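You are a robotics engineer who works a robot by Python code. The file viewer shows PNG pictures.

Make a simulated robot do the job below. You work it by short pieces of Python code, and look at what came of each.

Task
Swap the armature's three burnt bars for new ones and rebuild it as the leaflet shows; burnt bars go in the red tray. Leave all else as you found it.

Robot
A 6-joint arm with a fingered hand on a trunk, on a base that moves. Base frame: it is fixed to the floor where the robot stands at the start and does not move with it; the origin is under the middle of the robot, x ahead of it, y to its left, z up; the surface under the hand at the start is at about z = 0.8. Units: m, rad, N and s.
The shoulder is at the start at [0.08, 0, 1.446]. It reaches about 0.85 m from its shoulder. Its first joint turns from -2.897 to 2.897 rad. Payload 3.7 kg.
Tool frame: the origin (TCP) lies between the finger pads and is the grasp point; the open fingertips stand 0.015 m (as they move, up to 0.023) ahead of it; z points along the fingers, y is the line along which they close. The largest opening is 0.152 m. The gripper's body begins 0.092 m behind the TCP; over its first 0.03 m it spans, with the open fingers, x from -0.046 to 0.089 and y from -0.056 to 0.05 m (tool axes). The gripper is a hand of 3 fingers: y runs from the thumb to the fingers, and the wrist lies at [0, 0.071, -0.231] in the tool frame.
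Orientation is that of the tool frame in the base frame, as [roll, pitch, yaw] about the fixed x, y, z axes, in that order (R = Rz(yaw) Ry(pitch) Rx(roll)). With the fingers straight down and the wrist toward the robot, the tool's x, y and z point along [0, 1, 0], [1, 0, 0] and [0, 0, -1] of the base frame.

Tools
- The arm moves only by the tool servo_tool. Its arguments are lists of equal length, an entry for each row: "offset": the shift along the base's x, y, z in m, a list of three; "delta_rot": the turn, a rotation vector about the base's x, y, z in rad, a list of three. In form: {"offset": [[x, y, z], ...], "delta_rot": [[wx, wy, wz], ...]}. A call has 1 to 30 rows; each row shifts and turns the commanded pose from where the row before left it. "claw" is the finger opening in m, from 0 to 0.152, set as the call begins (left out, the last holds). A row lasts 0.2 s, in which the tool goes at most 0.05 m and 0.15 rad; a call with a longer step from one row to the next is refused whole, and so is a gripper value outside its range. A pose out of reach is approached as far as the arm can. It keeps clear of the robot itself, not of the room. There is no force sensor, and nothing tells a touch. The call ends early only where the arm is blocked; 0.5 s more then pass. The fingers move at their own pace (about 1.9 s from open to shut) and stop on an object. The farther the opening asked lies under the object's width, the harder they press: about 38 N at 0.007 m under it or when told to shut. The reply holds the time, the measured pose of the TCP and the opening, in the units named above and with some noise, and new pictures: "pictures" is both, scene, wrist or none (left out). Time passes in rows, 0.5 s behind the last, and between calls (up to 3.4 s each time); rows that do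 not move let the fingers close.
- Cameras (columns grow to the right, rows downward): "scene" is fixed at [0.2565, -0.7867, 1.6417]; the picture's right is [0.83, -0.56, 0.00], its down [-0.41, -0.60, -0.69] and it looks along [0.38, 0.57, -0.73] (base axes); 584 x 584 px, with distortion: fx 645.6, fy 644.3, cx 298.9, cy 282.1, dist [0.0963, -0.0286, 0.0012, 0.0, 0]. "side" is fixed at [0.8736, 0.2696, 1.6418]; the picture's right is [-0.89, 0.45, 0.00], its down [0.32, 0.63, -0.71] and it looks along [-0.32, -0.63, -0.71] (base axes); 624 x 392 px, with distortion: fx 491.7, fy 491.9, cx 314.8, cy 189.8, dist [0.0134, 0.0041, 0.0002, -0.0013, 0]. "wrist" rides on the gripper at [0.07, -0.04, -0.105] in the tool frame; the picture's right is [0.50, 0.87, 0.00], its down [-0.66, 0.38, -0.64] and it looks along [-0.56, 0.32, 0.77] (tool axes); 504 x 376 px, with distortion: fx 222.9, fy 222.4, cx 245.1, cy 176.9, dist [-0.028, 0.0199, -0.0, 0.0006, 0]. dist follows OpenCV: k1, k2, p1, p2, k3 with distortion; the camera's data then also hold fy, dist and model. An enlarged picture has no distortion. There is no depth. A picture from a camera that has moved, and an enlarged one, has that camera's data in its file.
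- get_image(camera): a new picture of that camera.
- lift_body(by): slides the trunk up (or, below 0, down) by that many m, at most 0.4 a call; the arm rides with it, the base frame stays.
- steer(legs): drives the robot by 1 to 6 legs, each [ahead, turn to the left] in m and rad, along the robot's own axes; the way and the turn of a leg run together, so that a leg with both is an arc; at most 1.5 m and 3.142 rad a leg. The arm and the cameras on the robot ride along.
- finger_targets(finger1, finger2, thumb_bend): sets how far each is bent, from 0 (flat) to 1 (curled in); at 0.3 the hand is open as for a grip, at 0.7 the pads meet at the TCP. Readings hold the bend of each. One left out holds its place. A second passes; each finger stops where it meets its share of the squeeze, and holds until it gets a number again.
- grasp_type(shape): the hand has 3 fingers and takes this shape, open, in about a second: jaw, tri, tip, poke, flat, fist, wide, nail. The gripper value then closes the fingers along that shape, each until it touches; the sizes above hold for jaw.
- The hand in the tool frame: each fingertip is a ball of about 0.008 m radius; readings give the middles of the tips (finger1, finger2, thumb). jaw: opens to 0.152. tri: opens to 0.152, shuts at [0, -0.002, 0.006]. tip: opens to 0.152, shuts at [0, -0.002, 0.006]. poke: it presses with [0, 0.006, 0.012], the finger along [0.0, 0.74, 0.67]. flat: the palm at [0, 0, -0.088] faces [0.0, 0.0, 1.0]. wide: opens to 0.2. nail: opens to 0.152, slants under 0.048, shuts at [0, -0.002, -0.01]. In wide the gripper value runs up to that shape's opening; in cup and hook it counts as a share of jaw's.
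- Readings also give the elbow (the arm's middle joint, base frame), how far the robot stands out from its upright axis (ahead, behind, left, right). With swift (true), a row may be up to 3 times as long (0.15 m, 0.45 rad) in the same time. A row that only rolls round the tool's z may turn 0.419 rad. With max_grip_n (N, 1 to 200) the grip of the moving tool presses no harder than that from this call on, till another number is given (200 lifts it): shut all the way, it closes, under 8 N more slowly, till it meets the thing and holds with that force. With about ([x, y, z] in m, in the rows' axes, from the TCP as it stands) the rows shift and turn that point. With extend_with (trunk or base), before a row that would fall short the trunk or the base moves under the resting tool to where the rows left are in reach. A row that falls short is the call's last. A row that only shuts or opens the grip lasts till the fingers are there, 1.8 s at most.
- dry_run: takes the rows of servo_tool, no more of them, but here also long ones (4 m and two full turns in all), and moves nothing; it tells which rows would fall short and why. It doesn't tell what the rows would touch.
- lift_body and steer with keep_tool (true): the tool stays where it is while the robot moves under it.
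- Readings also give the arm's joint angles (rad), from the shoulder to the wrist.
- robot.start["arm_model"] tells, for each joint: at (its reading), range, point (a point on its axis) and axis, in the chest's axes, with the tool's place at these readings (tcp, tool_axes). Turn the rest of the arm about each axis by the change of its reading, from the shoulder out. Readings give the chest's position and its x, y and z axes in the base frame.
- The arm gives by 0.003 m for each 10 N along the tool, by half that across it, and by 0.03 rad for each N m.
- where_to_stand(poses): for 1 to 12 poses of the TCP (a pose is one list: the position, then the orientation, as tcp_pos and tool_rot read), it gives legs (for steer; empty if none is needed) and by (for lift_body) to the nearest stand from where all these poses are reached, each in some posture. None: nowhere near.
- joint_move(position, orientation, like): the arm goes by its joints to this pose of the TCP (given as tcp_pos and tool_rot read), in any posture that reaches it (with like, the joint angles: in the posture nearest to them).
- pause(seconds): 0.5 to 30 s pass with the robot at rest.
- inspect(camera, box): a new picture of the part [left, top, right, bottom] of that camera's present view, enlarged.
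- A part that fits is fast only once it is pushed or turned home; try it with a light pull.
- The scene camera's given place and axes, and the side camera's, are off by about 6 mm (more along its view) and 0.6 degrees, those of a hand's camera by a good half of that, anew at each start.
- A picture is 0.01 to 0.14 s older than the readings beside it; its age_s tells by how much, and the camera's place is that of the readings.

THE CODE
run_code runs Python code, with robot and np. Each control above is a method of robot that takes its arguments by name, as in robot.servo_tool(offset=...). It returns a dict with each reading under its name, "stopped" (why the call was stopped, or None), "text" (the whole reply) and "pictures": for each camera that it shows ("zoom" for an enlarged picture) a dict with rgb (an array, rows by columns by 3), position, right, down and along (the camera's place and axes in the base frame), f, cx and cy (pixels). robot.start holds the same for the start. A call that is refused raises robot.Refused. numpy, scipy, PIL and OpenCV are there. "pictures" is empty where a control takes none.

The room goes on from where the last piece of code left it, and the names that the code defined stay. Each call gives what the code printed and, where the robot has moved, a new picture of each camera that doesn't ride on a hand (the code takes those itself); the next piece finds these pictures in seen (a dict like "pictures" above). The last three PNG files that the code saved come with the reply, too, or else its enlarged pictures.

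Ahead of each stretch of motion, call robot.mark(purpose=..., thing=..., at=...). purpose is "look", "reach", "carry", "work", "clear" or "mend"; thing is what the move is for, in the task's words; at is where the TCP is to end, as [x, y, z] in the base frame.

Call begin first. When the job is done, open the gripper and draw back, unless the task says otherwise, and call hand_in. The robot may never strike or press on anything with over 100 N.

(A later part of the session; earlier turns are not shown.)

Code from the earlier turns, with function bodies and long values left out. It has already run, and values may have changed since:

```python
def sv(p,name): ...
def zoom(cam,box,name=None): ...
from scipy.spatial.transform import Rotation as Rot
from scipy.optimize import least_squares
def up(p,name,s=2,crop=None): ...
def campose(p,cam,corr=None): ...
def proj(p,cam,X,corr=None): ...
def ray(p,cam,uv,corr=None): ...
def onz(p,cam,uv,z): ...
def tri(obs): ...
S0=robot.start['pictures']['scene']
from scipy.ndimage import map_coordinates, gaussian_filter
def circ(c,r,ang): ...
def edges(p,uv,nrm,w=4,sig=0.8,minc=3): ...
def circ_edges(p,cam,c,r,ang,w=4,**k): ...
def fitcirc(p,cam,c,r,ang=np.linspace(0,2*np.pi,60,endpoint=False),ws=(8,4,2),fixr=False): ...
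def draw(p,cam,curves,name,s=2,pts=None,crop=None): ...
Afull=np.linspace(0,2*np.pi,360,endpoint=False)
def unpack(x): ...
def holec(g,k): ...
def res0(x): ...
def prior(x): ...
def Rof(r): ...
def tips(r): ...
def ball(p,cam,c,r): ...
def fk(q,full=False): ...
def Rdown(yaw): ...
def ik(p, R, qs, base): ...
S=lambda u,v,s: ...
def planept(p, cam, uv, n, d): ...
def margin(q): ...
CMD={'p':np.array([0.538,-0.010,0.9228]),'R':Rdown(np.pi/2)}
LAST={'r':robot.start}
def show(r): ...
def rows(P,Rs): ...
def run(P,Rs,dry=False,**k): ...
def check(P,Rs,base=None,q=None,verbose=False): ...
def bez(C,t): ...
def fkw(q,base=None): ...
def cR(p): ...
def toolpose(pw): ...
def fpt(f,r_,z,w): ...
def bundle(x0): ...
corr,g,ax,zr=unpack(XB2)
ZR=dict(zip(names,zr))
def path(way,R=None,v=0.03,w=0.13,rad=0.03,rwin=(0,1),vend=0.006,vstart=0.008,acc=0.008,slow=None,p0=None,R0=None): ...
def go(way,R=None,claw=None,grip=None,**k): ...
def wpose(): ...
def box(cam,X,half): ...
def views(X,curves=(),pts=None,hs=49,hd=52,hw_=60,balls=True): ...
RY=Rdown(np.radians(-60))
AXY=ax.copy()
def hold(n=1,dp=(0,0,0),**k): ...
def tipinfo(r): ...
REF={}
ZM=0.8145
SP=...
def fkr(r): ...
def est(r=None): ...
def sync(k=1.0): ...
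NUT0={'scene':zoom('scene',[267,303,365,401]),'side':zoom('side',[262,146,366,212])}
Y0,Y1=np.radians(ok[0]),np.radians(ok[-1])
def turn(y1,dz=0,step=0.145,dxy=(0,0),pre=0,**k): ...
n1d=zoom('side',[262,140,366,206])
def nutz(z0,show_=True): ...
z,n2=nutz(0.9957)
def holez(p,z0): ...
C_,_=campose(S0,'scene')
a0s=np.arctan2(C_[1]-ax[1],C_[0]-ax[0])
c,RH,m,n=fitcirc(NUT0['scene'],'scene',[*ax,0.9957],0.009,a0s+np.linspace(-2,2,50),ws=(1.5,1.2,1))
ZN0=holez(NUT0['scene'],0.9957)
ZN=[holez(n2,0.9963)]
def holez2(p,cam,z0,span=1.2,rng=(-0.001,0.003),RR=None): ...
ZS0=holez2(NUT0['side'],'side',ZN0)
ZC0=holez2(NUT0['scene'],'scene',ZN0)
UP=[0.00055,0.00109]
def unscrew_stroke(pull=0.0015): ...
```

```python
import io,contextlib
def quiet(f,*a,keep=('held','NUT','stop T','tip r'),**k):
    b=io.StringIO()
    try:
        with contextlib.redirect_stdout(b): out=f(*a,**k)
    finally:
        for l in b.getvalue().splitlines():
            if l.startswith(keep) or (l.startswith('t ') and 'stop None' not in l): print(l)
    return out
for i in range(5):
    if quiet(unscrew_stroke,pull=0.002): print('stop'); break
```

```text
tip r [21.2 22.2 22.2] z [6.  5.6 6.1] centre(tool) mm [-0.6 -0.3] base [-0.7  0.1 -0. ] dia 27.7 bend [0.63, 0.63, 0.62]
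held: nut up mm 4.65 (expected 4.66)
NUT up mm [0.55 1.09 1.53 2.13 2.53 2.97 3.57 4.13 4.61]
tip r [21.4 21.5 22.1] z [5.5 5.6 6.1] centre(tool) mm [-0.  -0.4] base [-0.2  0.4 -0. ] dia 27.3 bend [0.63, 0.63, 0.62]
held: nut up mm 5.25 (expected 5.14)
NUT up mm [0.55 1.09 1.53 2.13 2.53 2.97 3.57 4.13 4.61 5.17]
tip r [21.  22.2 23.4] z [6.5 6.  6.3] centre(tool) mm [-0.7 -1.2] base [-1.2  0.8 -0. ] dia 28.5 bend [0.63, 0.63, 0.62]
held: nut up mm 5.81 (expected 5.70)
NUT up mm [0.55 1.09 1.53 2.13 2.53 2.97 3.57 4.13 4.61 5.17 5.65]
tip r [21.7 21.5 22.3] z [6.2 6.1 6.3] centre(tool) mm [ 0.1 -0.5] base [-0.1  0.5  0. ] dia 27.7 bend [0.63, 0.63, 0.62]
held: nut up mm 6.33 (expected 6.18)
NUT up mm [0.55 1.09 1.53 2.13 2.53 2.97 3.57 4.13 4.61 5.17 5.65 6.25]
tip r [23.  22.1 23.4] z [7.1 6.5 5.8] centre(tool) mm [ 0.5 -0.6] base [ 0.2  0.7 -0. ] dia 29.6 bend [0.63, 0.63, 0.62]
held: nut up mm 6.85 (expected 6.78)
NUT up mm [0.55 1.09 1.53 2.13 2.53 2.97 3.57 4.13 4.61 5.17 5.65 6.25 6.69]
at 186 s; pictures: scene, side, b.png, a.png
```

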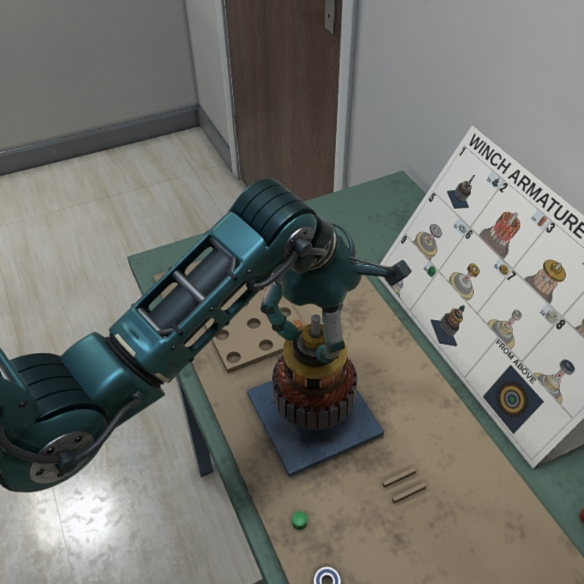

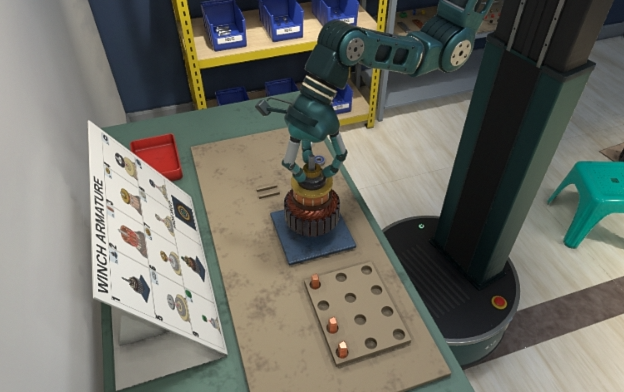

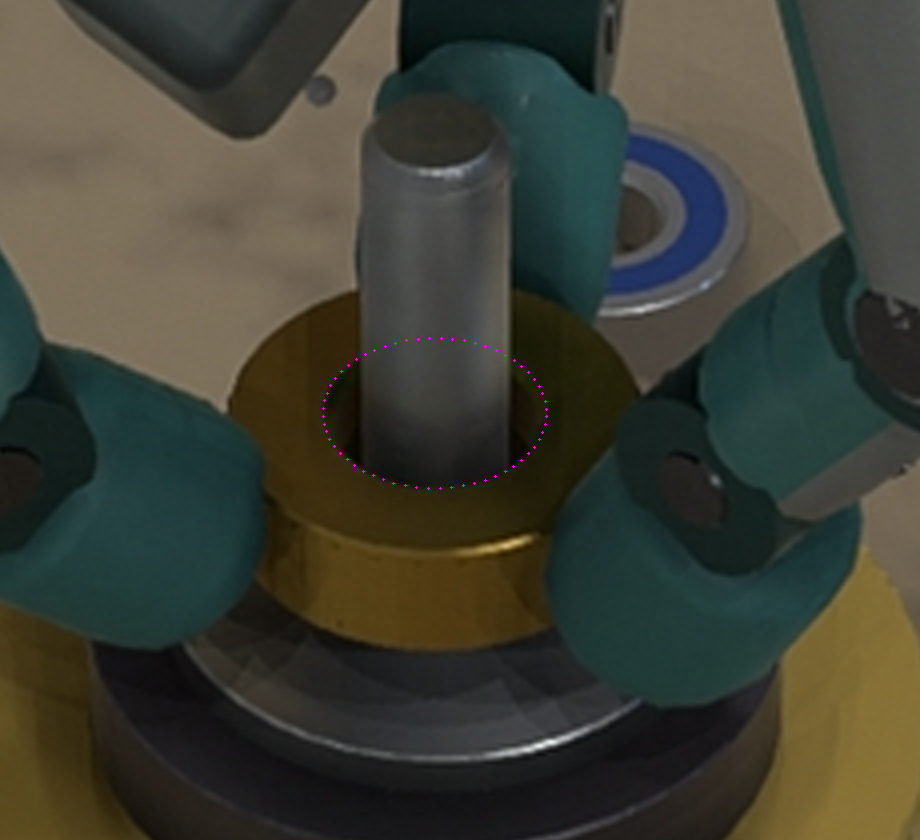

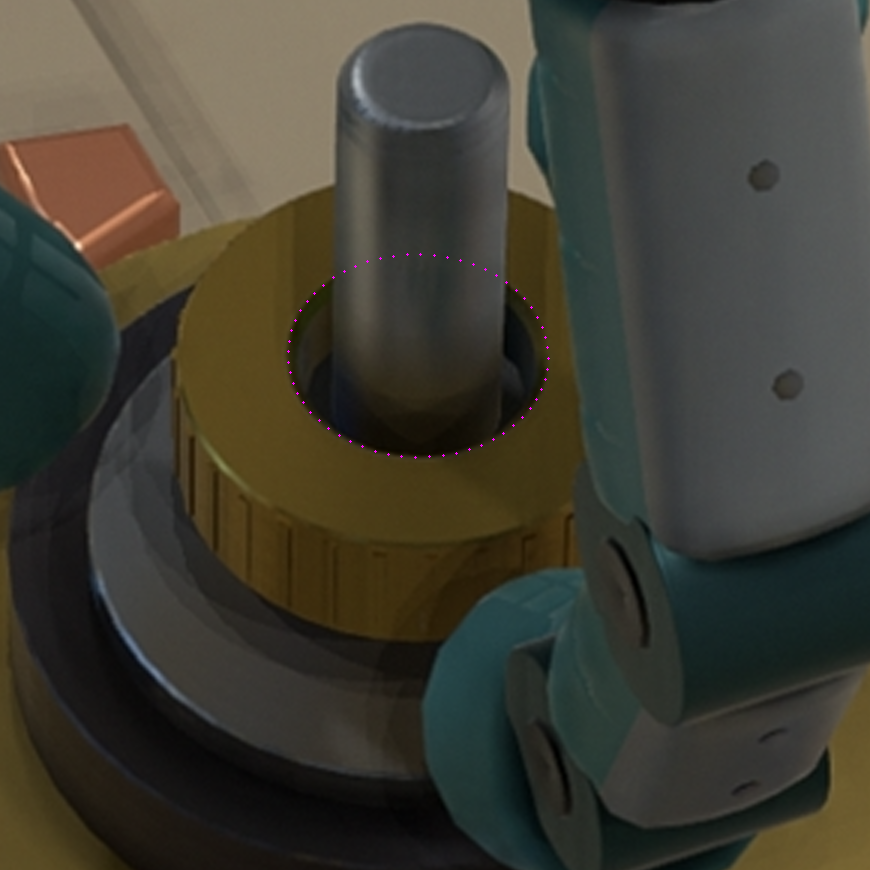

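```python
for i in range(5):
    if quiet(unscrew_stroke,pull=0.002): print('stop'); break
```

```text
tip r [21.7 21.4 22.8] z [6.4 5.3 5.6] centre(tool) mm [ 0.2 -0.8] base [-0.1  0.8  0. ] dia 28.0 bend [0.63, 0.63, 0.62]
held: nut up mm 7.29 (expected 7.22)
NUT up mm [0.55 1.09 1.53 2.13 2.53 2.97 3.57 4.13 4.61 5.17 5.65 6.25 6.69 7.21]
tip r [21.  23.8 22.5] z [6.2 5.1 6.6] centre(tool) mm [-1.6 -0.1] base [-1.5 -0.6 -0. ] dia 28.9 bend [0.64, 0.62, 0.62]
held: nut up mm 7.85 (expected 7.74)
NUT up mm [0.55 1.09 1.53 2.13 2.53 2.97 3.57 4.13 4.61 5.17 5.65 6.25 6.69 7.21 7.69]
tip r [20.6 22.1 22.7] z [6.1 5.7 6. ] centre(tool) mm [-0.8 -0.9] base [-1.1  0.5 -0. ] dia 27.6 bend [0.64, 0.63, 0.62]
held: nut up mm 10.65 (expected 8.22)
stop
at 205 s; pictures: scene, side, a.png, b.png
```

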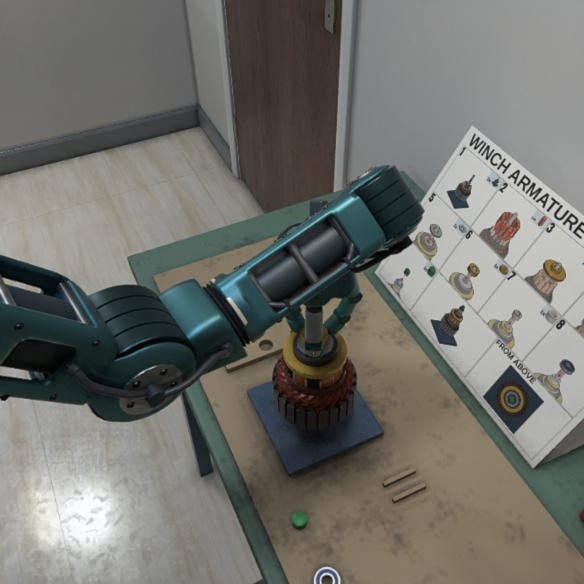

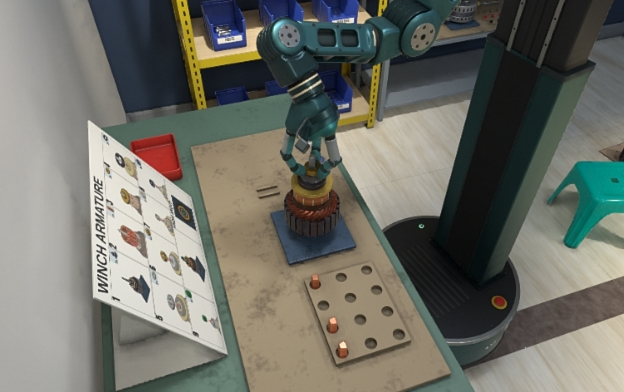

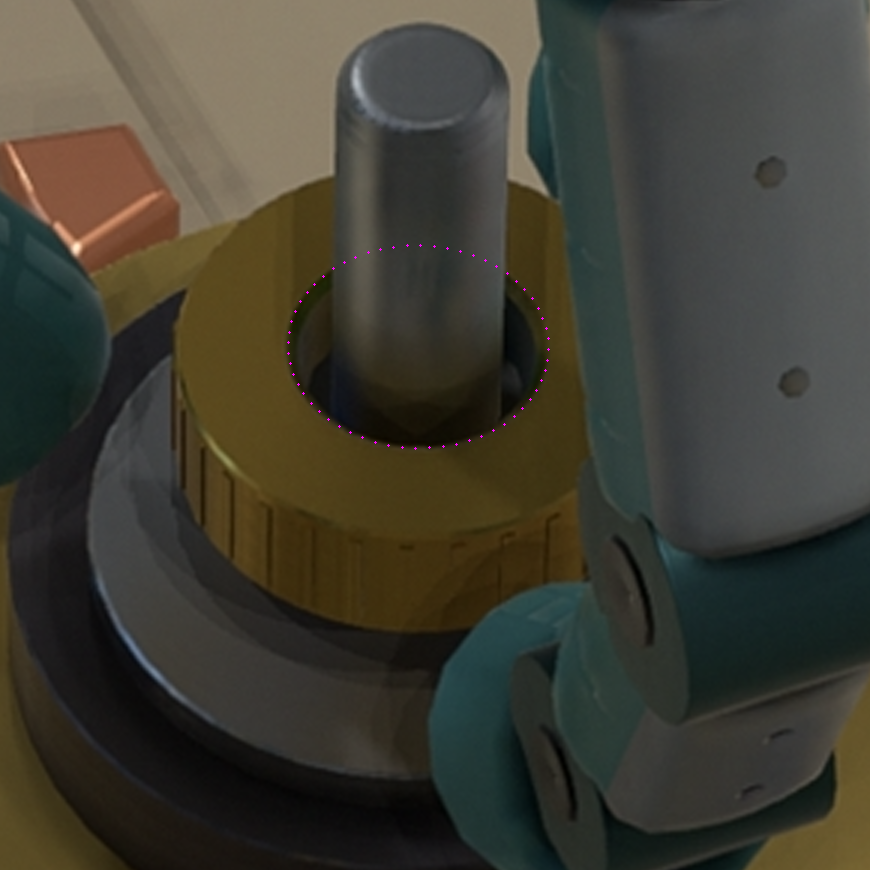

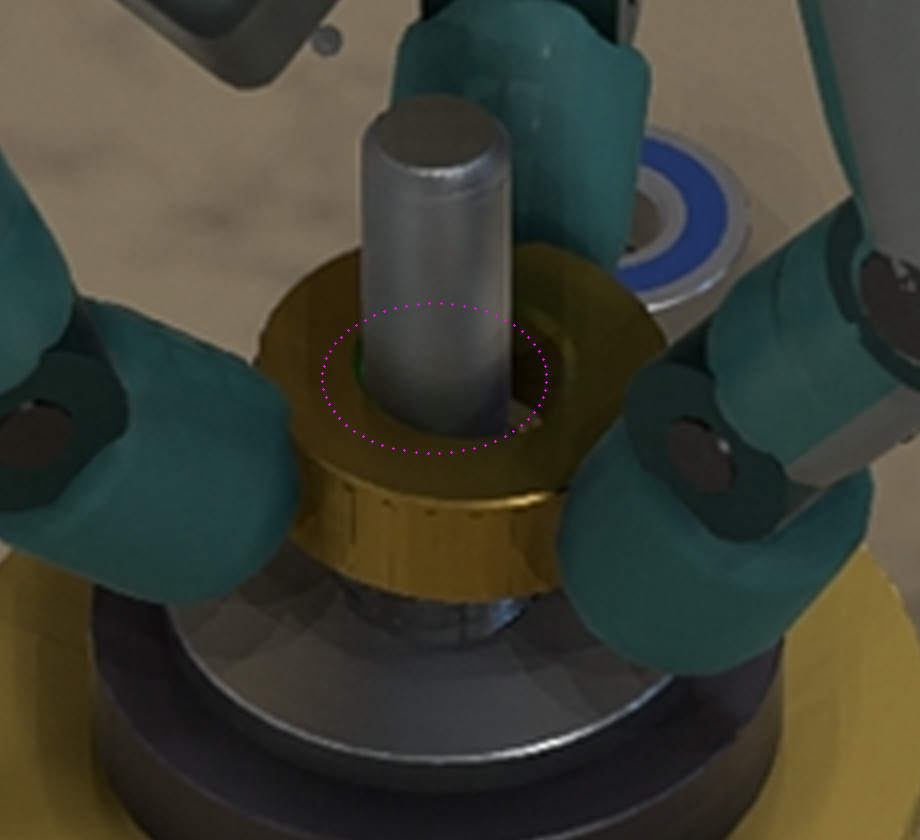

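```python
sync(); print(CMD['p'])
def fit3(obs,c0,r,ws=(5,3,1.5),tilt=False):
    """obs: (pic,cam,angles[,radius,dz]) -> centre of a level circle from several pictures"""
    c=np.array(c0,float)
    for w in ws:
        E=[]
        for o in obs:
            p,cam,ang=o[:3]; rr=o[3] if len(o)>3 else r; dz=o[4] if len(o)>4 else 0
            E.append((p,cam,rr,dz)+circ_edges(p,cam,c+[0,0,dz],rr,ang,w))
        f=lambda x: np.concatenate([((proj(p,cam,circ(x+[0,0,dz],rr,a))-e)*n).sum(1) for p,cam,rr,dz,e,n,a in E])
        s=least_squares(f,c,loss='cauchy',f_scale=0.7,x_scale=1e-3); c=s.x
    return c,np.median(abs(s.fun))
def arc(*d): return np.radians(np.concatenate([np.linspace(a,b,int(abs(b-a)/4)+2) for a,b in zip(d[::2],d[1::2])]))
zw=zoom('wrist',[185,100,325,205]); zd=zoom('side',[262,140,366,206])
c0=CMD['p']+[-0.0011,0.0005,-0.0012]
draw(zw,'wrist',[circ(c0,0.0168,Afull[::4]),circ(c0,RH,Afull[::4])],'a.png',2); draw(zd,'side',[circ(c0,0.0168,Afull[::4]),circ(c0,RH,Afull[::4])],'b.png',4,crop=(190,60,420,270))
```

```text
sync mm [-0.1  1.  -0.2]
[ 0.559  -0.3626  1.0082]
at 205 s; pictures: a.png, b.png
```

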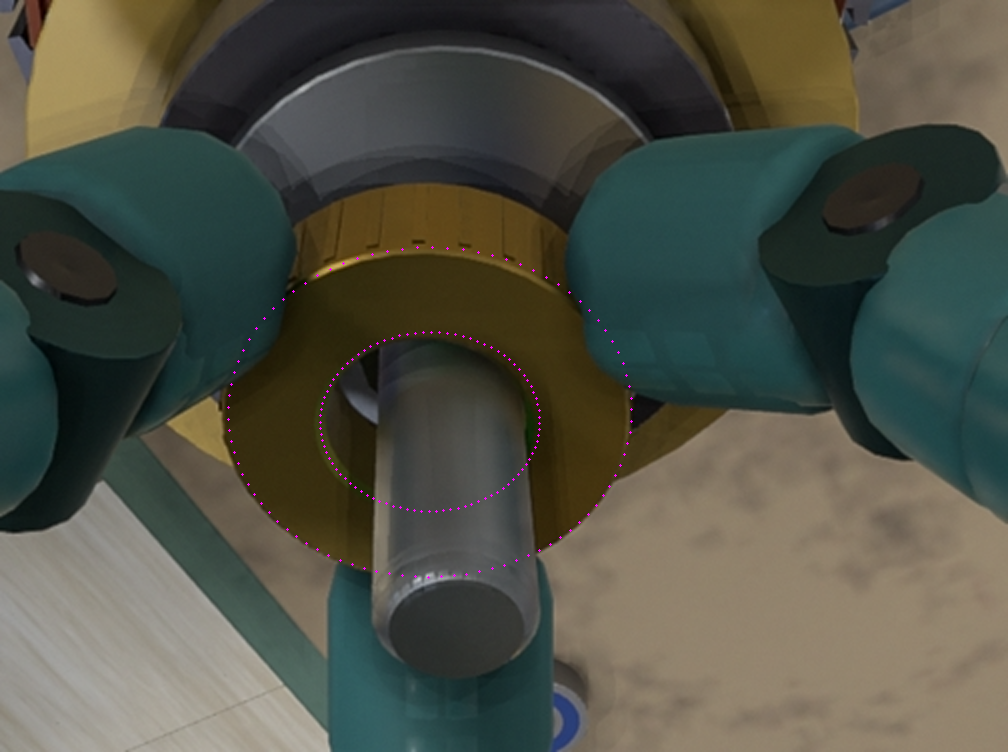

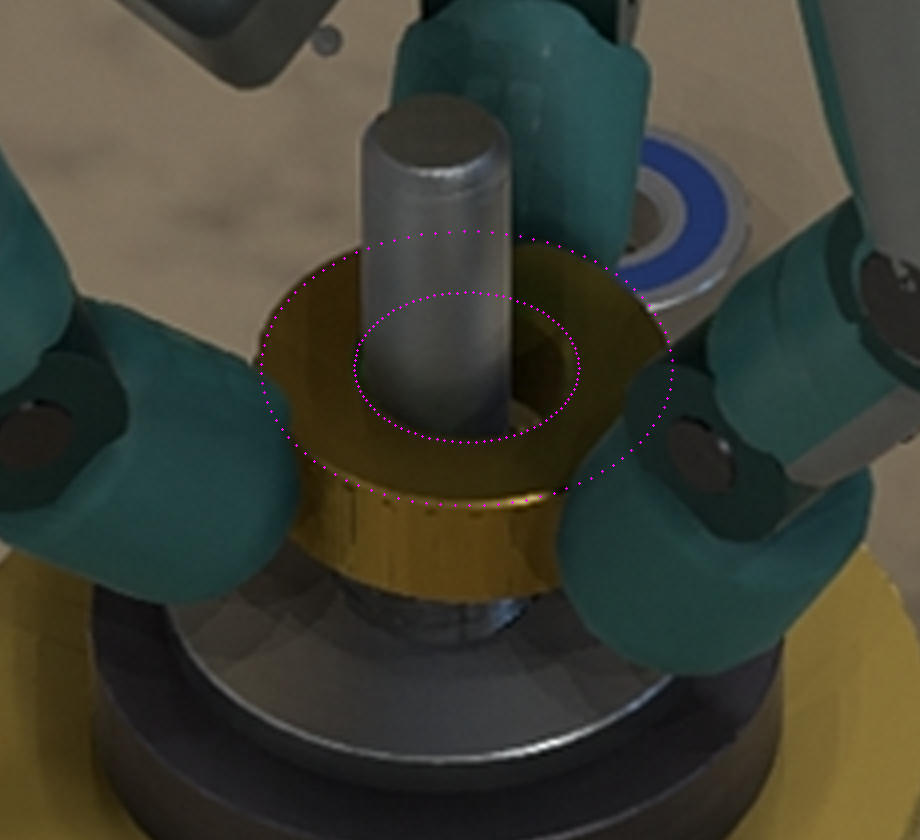

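```python
robot.mark(purpose='carry',thing='nut',at=[*SP['nut'],0.8275])
p0=CMD['p'].copy()
P,Rs=path([p0+[0.002,-0.0003,0.012],[*(AXY+[0.0005,0]),1.075],[*SP['nut'],1.05],[*SP['nut'],0.8275]],RY,rad=[0.005,0.02,0.13],v=0.04,slow=(0.04,0.01,0.008,0.004),vstart=0.003,vend=0.002)
# unwind the wrist from the first row on
f=np.clip(np.arange(1,len(P)+1)/14,0,1); f=0.6*f+0.4*(3*f*f-2*f**3); Rs=[Rdown(Y1+(np.radians(-60)-Y1)*x) for x in f]
check(P,Rs); o,w=rows(P,Rs); print(np.linalg.norm(w,axis=1).max(),np.linalg.norm(o,axis=1).max())
r=run(P,Rs); tipinfo(r); sync()
zb=zoom('wrist',box('wrist',[*SP['nut'],0.822],60)); draw(zb,'wrist',[circ([*SP['nut'],ZM],0.017,Afull[::6])],'a.png',2)
zb=zoom('side',box('side',[*SP['nut'],0.822],52)); draw(zb,'side',[circ([*SP['nut'],ZM],0.017,Afull[::6])],'b.png',2)
zb=zoom('scene',[267,303,365,401]); up(zb,'c.png',2)
```

```text
rows 22 min margin 0.004 joint 6 row 0, max err 0.0000, min elbow 0.84 end q [ 0.62  0.4   0.    0.84  0.73 -1.    1.74]
0.1252362785716748 0.03680779641815394
t 209.9 stop None tcp [ 0.514  -0.6011  0.8273] err mm [-1.  -1.1 -0.2] rot err [-0.005  0.001 -0.024] open 0.0281 q [ 0.62  0.39  0.    0.87  0.72 -0.99  1.77] chest 1.4778
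tip r [20.6 22.4 22.7] z [6.1 4.7 6. ] centre(tool) mm [-1.1 -0.8] base [ 0.2  1.3 -0. ] dia 27.9 bend [0.64, 0.63, 0.62]
sync mm [-1.  -0.9  0.6]
at 210 s; pictures: scene, side, a.png, b.png, c.png
```

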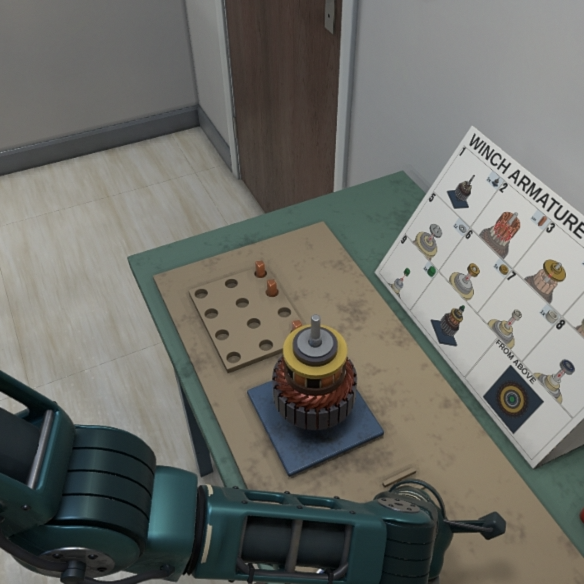

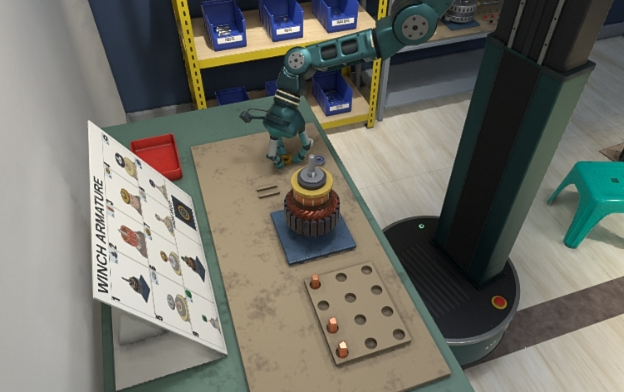

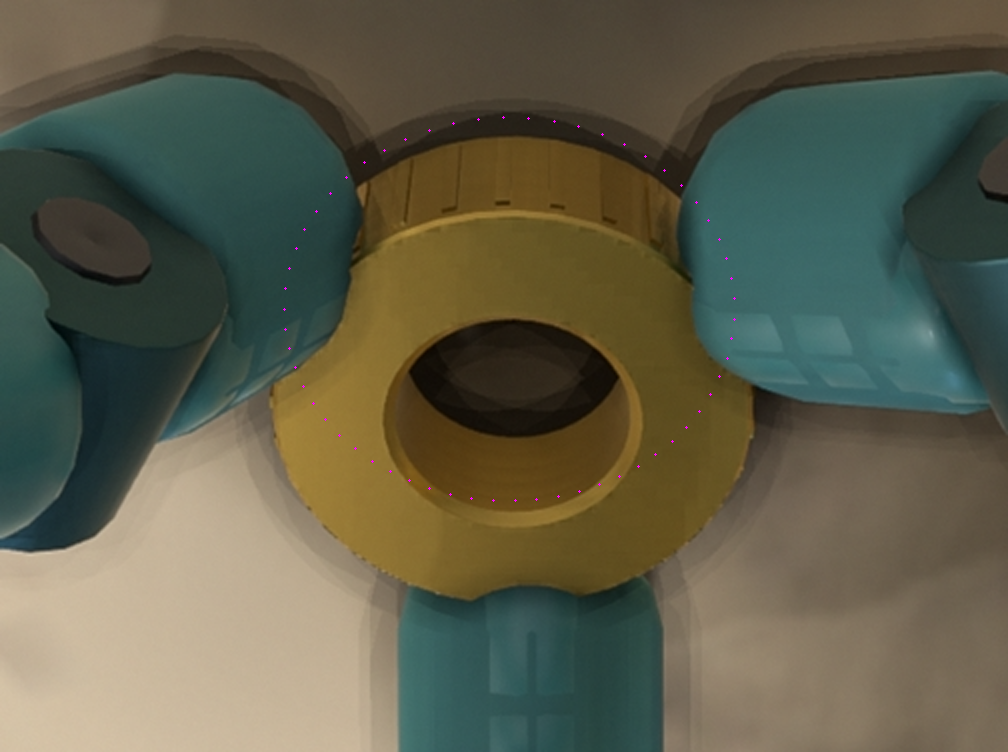

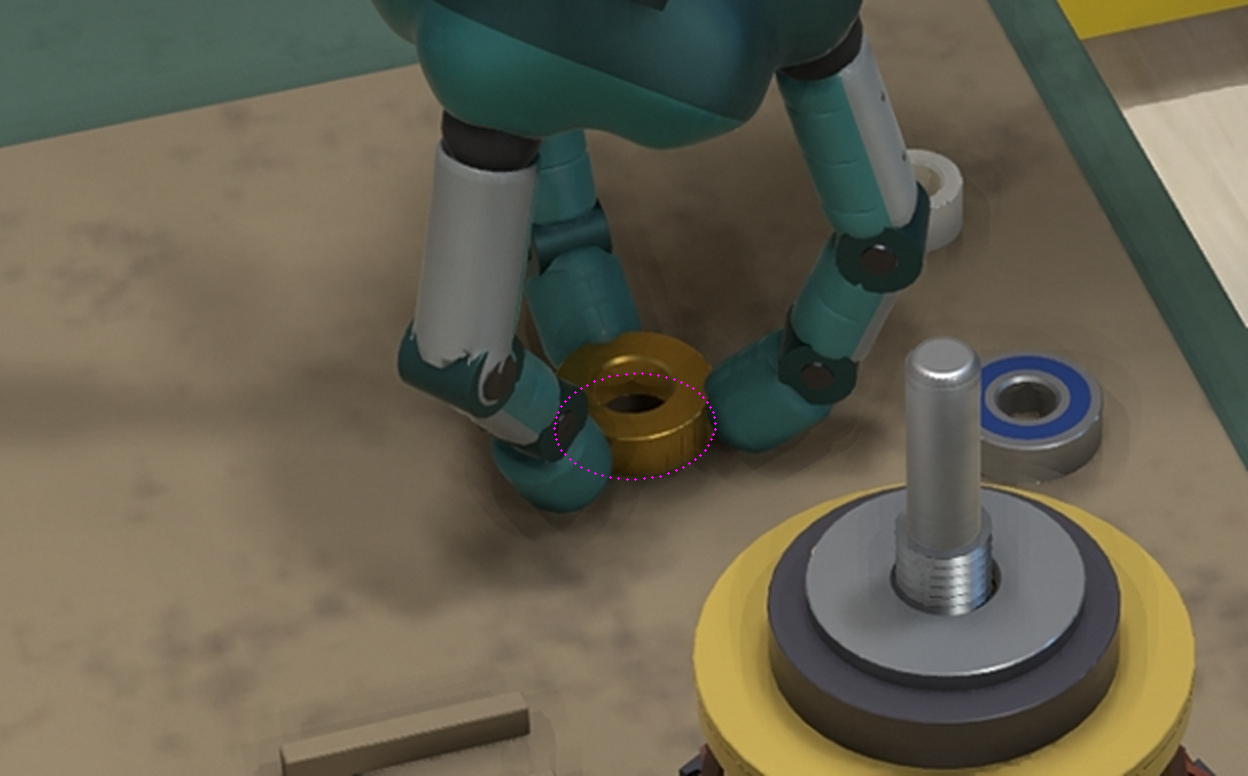

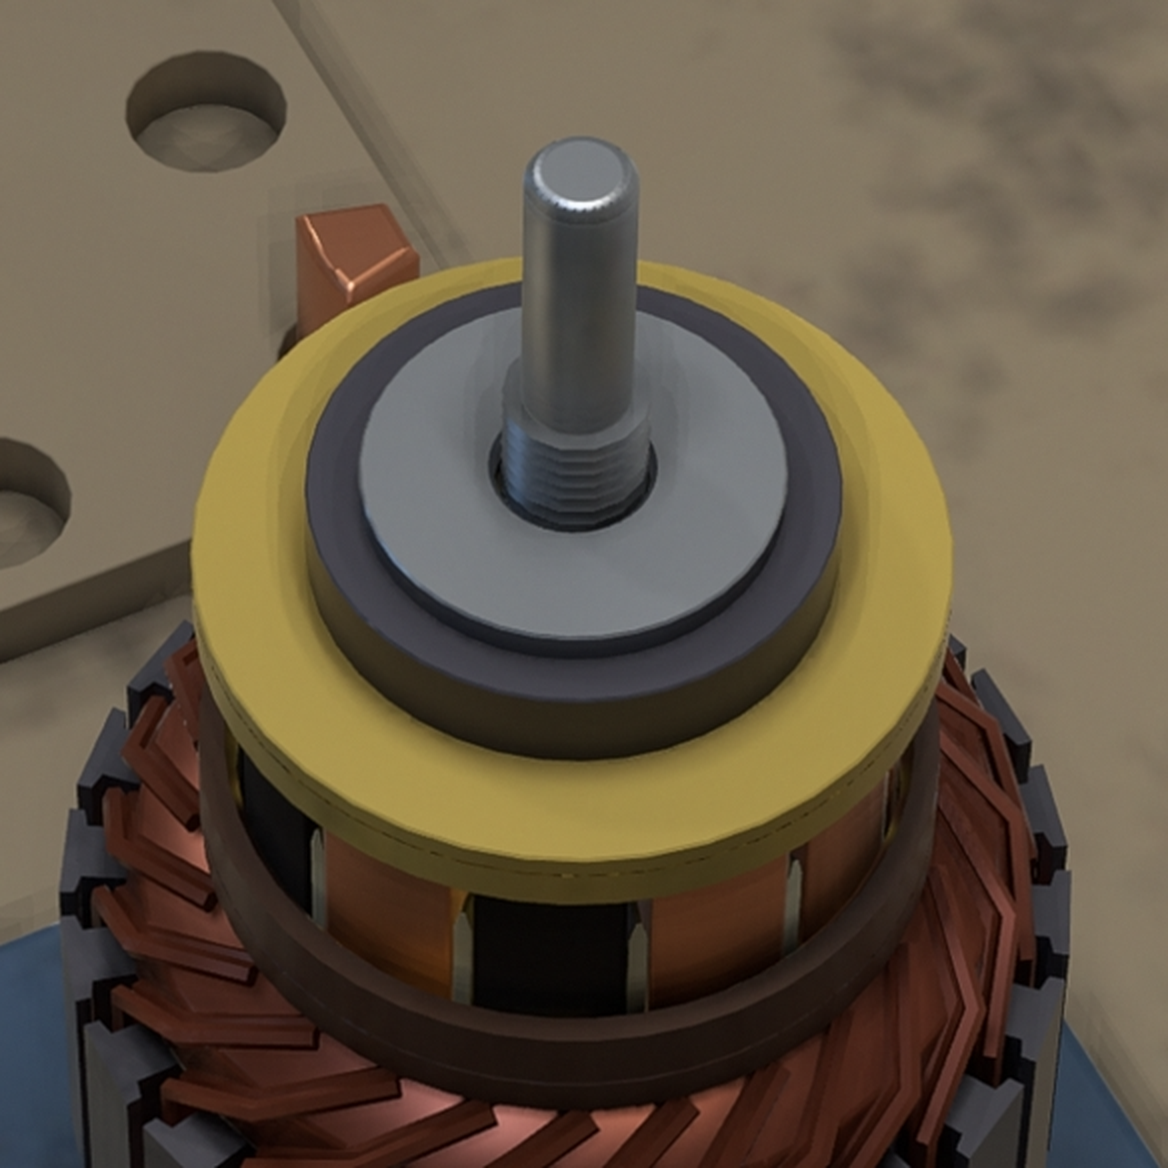

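```python
def estR(r=None):
    r=LAST['r'] if r is None else r
    W=robot.get_image(camera='wrist')['pictures']['wrist']
    return Rot.from_matrix([Rof(r),toolpose(W)[1],toolpose(W)[1],fkr(r)[1]]).mean().as_matrix()
def syncR(k=1.0):
    d=k*Rot.from_matrix(estR()@CMD['R'].T).as_rotvec(); CMD['R']=Rot.from_rotvec(d).as_matrix()@CMD['R']; print('syncR',d.round(4))
robot.mark(purpose='clear',thing='nut',at=CMD['p'].tolist())
r=hold(1,claw=0.046,max_grip_n=12); sync(); syncR()
zb=zoom('wrist',box('wrist',[*SP['nut'],0.822],60)); draw(zb,'wrist',[circ([*SP['nut'],ZM],0.017,Afull[::6])],'a.png',2); REF['nut_park']=(zb,)
robot.mark(purpose='reach',thing='yellow clamp',at=[*AXY,0.971])
r=go([[*SP['nut'],1.085],[*AXY,1.075],[*AXY,0.9712]],RY,rad=[0.13,0.025],v=0.04,vend=0.004,claw=0.104,rwin=(0.05,0.8)); sync(); print(CMD['p']-[*AXY,0]); tipinfo(r)
zb=zoom('wrist',[135,80,355,244]); draw(zb,'wrist',[circ([*ax,ZR[k][0]],ZR[k][1],Afull[::4]) for k in ('wsh_t','rng_t','yel_t')],'b.png',2)
zb=zoom('scene',[250,290,385,425]); draw(zb,'scene',[ball(zb,'scene',c,0.008) for c in tips(r)],'c.png',1.6)
```

```text
t 211.3 stop None tcp [ 0.5138 -0.6008  0.8274] err mm [-0.2  0.1 -0.7] rot err [-0.005  0.001 -0.024] open 0.0461 q [ 0.62  0.38  0.    0.87  0.72 -0.99  1.78] chest 1.4778
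sync mm [-0.5  0.3 -0.2]
syncR [-0.0044  0.0018 -0.0233]
rows 18 min margin 0.236 joint 7 row 13, max err 0.0000, min elbow 0.95 end q [ 0.    0.29  0.    1.58  0.3  -1.23  2.69]
t 215.3 stop None tcp [ 0.5597 -0.363   0.9726] err mm [-0.8 -0.3  1.4] rot err [ 0.005 -0.001  0.002] open 0.1027 q [ 0.    0.28  0.    1.58  0.3  -1.23  2.69] chest 1.4778
sync mm [-0.6  0.7  0.6]
[-0.0006  0.0007  0.9718]
tip r [60.  59.7 60.3] z [6.6 5.9 6.3] centre(tool) mm [ 0.2 -0.3] base [0.4 0.  0. ] dia 104.0 bend [0.43, 0.43, 0.43]
at 215 s; pictures: scene, side, a.png, b.png, c.png
```

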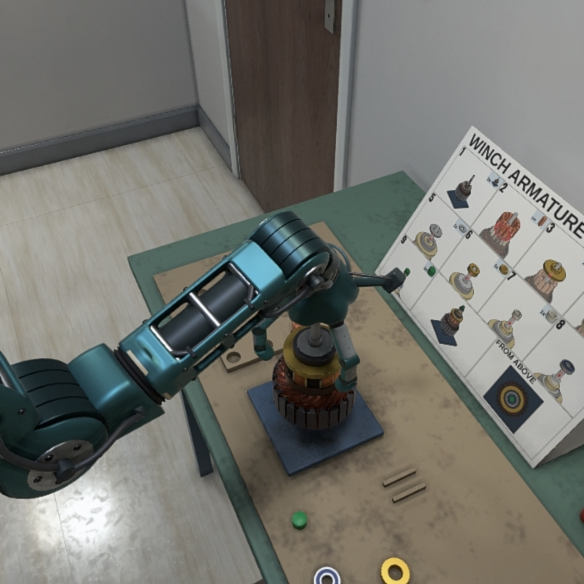

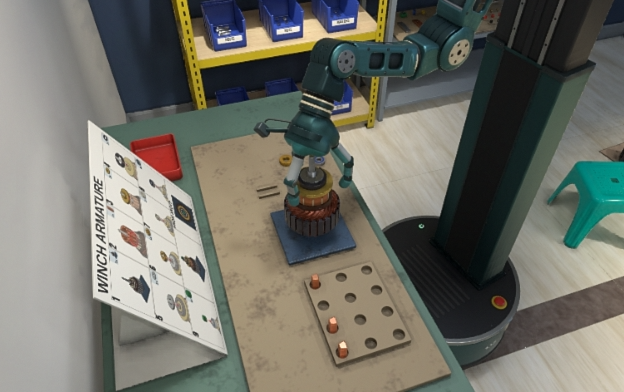

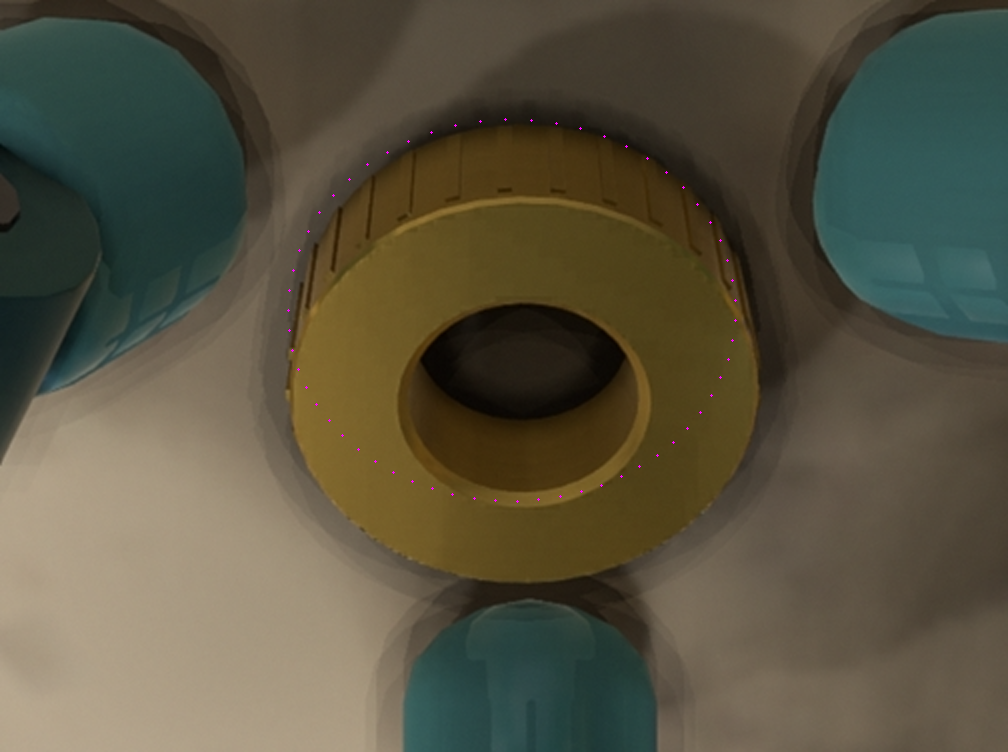

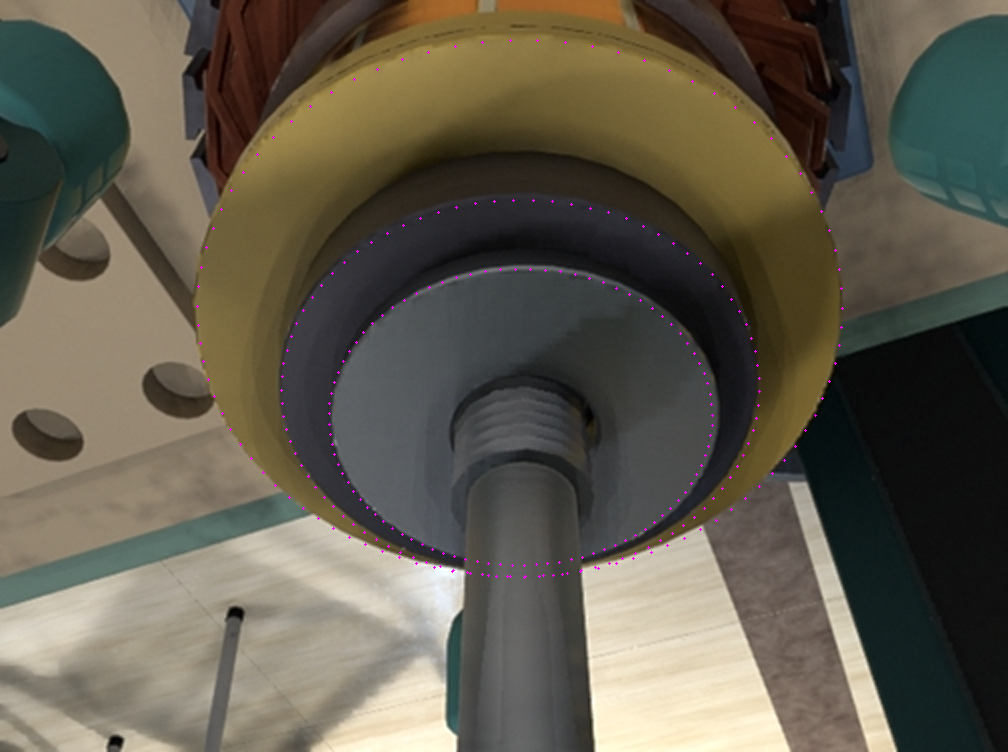

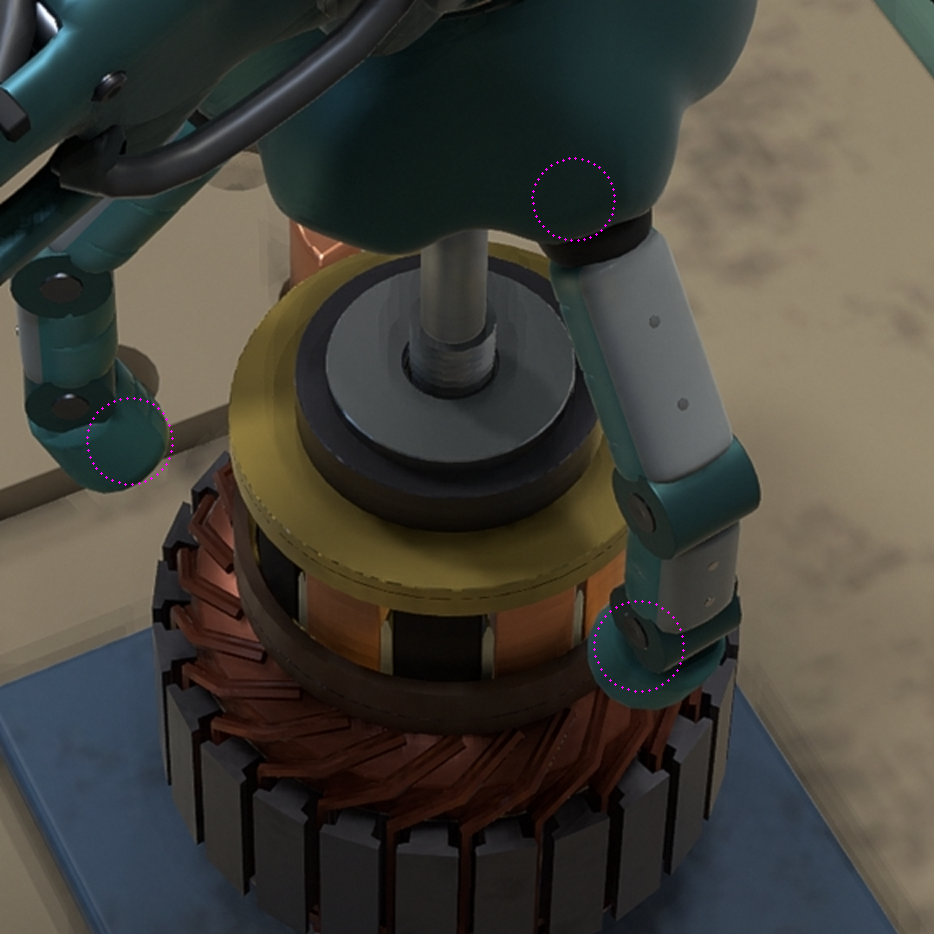

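```python
r=hold(1,dp=(0.0003,-0.0004,-0.001))
r=hold(1,claw=0.0,max_grip_n=20); tipinfo(r); print(est()-[*AXY,0])
zb=zoom('wrist',[135,80,355,244]); REF['clamp']=(zb,est(),estR()); draw(zb,'wrist',[circ([*ax,ZR[k][0]],ZR[k][1],Afull[::4]) for k in ('wsh_t','rng_t','yel_t')],'a.png',2)
robot.mark(purpose='carry',thing='yellow clamp with ring and washer',at=[*AXY,0.985])
r=go([CMD['p']+[0,0,0.012]],v=0.003,vstart=0.001,acc=0.001,vend=0.002); tipinfo(r); print(est()-[*AXY,0])
zb=zoom('wrist',[135,80,355,244]); up(zb,'b.png',2)
zb=zoom('scene',[250,290,385,425]); up(zb,'c.png',2)
```

```text
t 215.9 stop None tcp [ 0.5628 -0.3629  0.9703] err mm [ 2.6 -0.6 -0.5] rot err [ 0.005 -0.001  0.002] open 0.1027 q [ 0.    0.28  0.    1.57  0.3  -1.22  2.68] chest 1.4778
t 218.6 stop None tcp [ 0.5628 -0.3617  0.9697] err mm [ 2.6  0.6 -1.1] rot err [ 0.005 -0.001  0.002] open 0.0758 q [ 0.    0.28  0.    1.57  0.3  -1.22  2.69] chest 1.4778
tip r [46.4 47.1 45. ] z [6.3 6.2 5.7] centre(tool) mm [-0.4  1.2] base [-1.2 -0.3 -0. ] dia 76.3 bend [0.5, 0.5, 0.5]
[0.0014 0.0008 0.9703]
rows 5 min margin 0.298 joint 7 row 4, max err 0.0000, min elbow 1.58 end q [ 0.    0.29  0.    1.62  0.29 -1.27  2.7 ]
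t 220.1 stop None tcp [ 0.5614 -0.3627  0.9819] err mm [ 1.2 -0.4 -0.9] rot err [ 0.005 -0.001  0.002] open 0.0758 q [ 0.01  0.29  0.    1.61  0.3  -1.26  2.7 ] chest 1.4778
tip r [46.4 47.1 45. ] z [6.3 6.2 5.7] centre(tool) mm [-0.4  1.2] base [-1.2 -0.3 -0. ] dia 76.3 bend [0.5, 0.5, 0.5]
[0.0012 0.     0.9822]
at 220 s; pictures: scene, side, a.png, b.png, c.png
```

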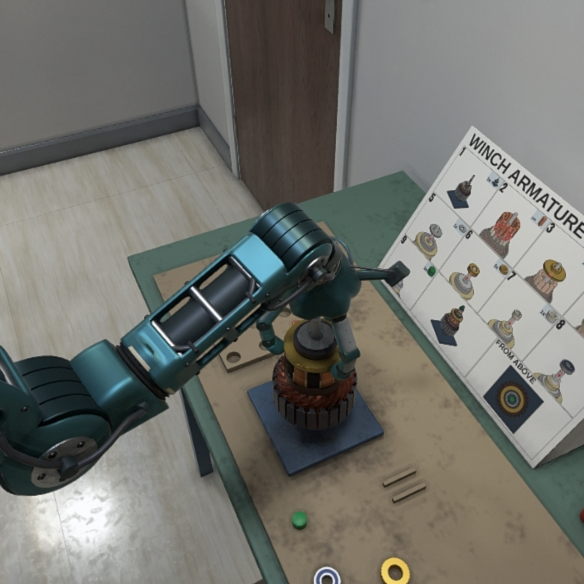

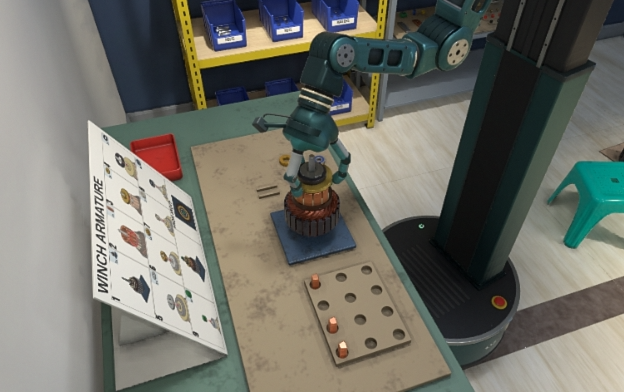

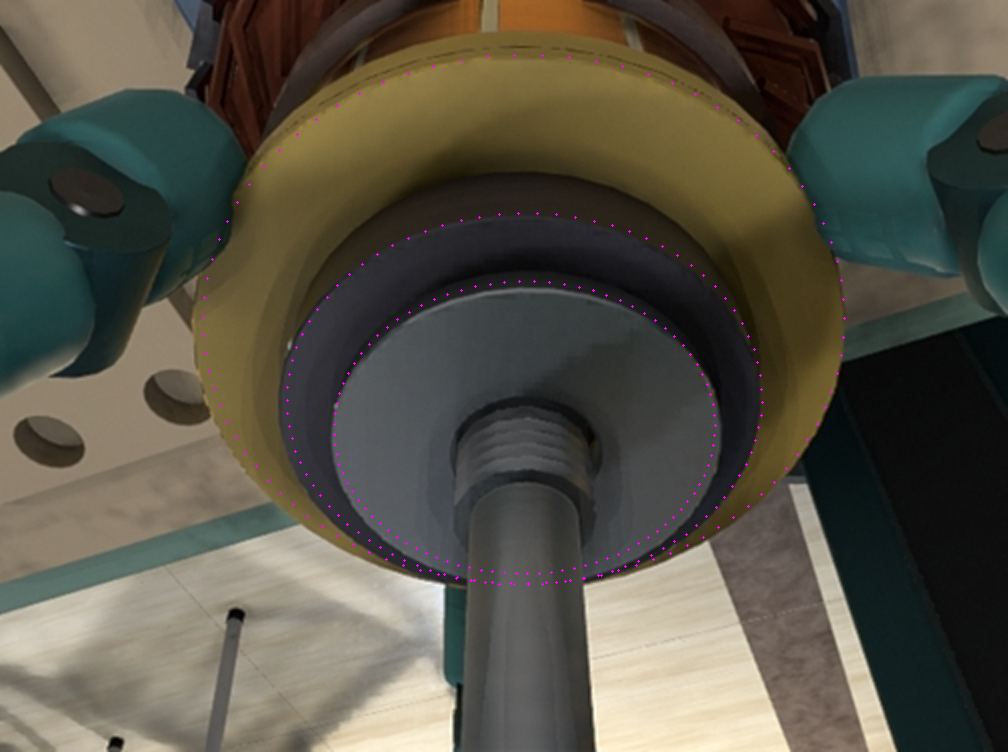

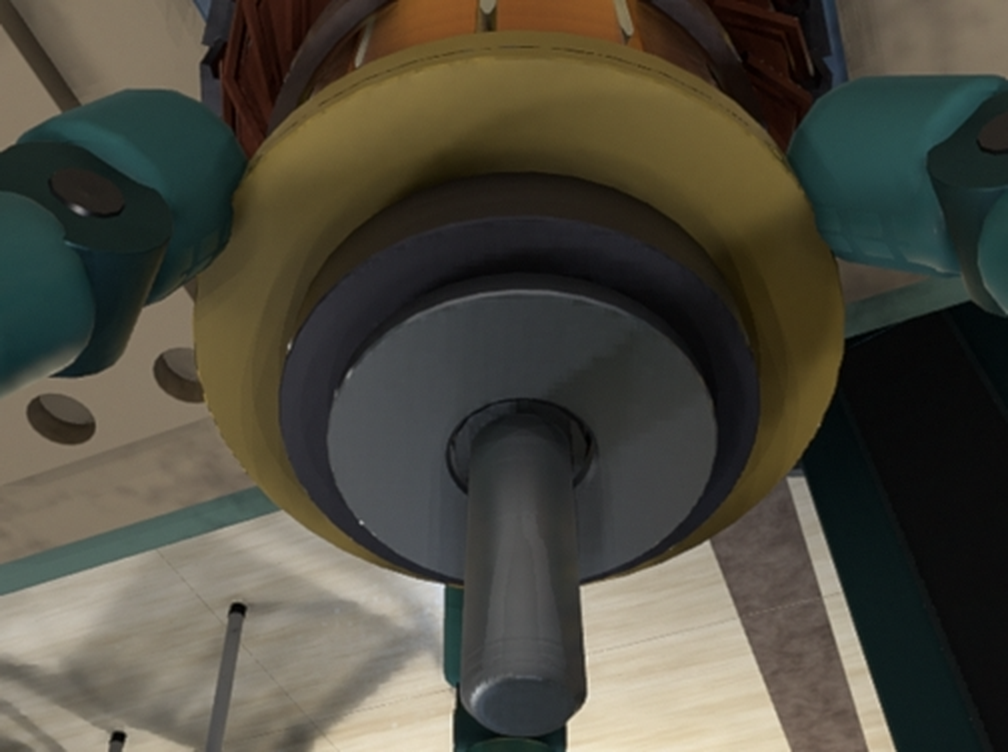

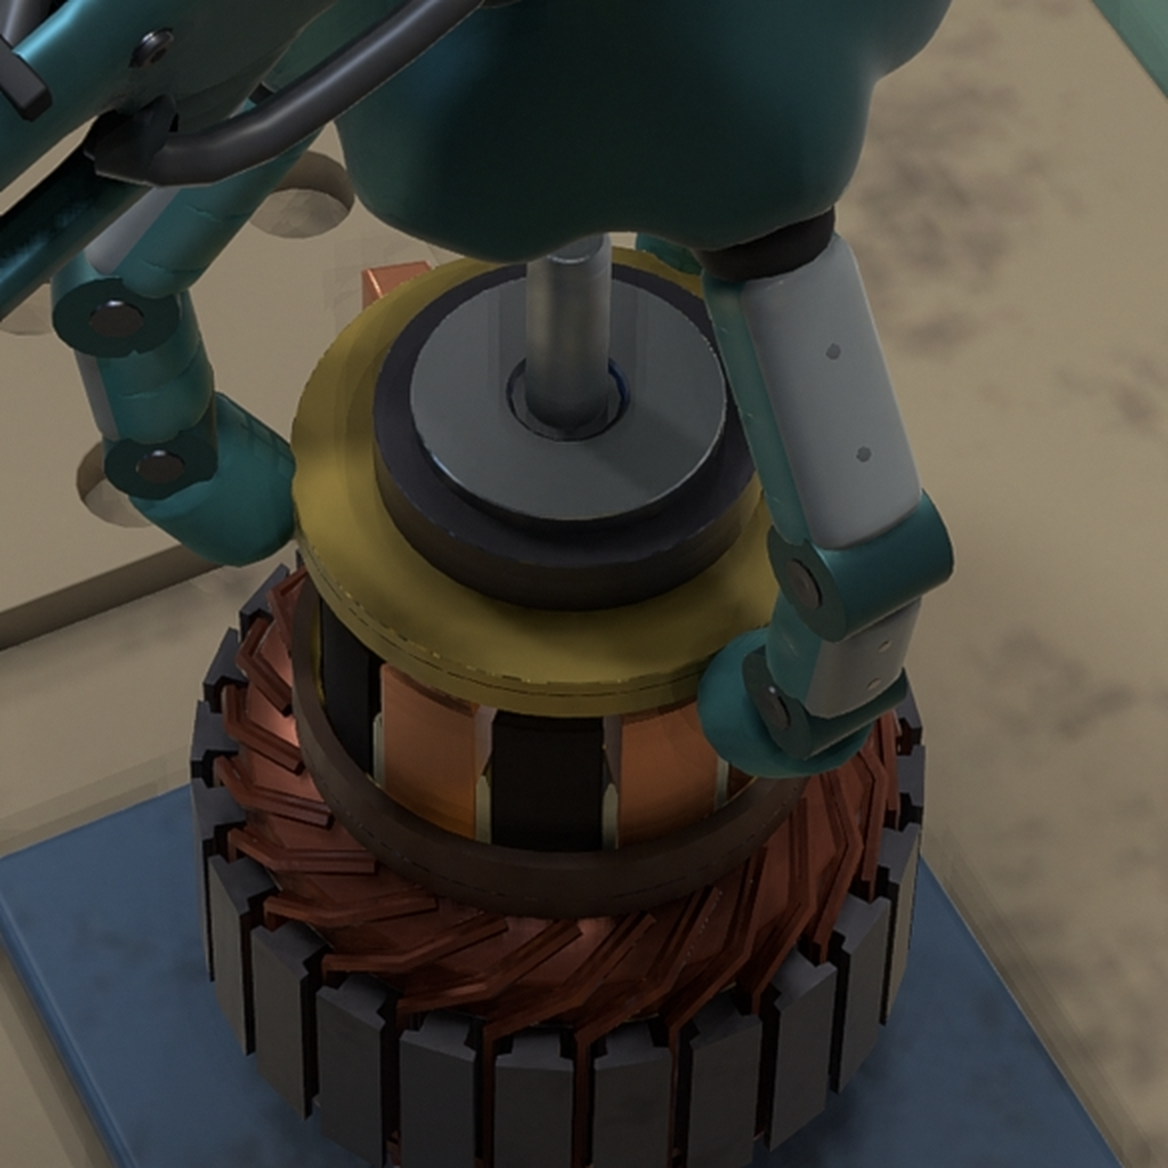

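```python
sync(0.7)
robot.mark(purpose='carry',thing='yellow clamp with ring and washer',at=[*AXY,1.066])
r=go([[CMD['p'][0],CMD['p'][1],1.066]],v=0.012,vstart=0.002,acc=0.002,vend=0.003); tipinfo(r); print(est()-[*AXY,0])
zb=zoom('wrist',[135,80,355,244]); up(zb,'a.png',2); REF['clamp_up']=(zb,est(),estR())
bs=zoom('scene',[267,310,365,408]); up(bs,'b.png',2)
bd=zoom('side',[262,152,366,218]); up(bd,'c.png',2)
```

```text
sync mm [ 1.  -0.2 -0.4]
rows 11 min margin 0.217 joint 7 row 10, max err 0.0000, min elbow 1.62 end q [ 0.    0.38  0.    1.82  0.28 -1.55  2.79]
t 223.5 stop None tcp [ 0.5631 -0.3633  1.0653] err mm [ 1.8 -0.8 -0.7] rot err [ 0.005 -0.001  0.002] open 0.0758 q [ 0.01  0.38  0.    1.82  0.29 -1.54  2.78] chest 1.4778
tip r [46.4 47.1 45. ] z [6.3 6.2 5.7] centre(tool) mm [-0.4  1.2] base [-1.2 -0.3 -0. ] dia 76.3 bend [0.5, 0.5, 0.5]
[ 0.0017 -0.0002  1.0661]
at 224 s; pictures: scene, side, a.png, b.png, c.png
```

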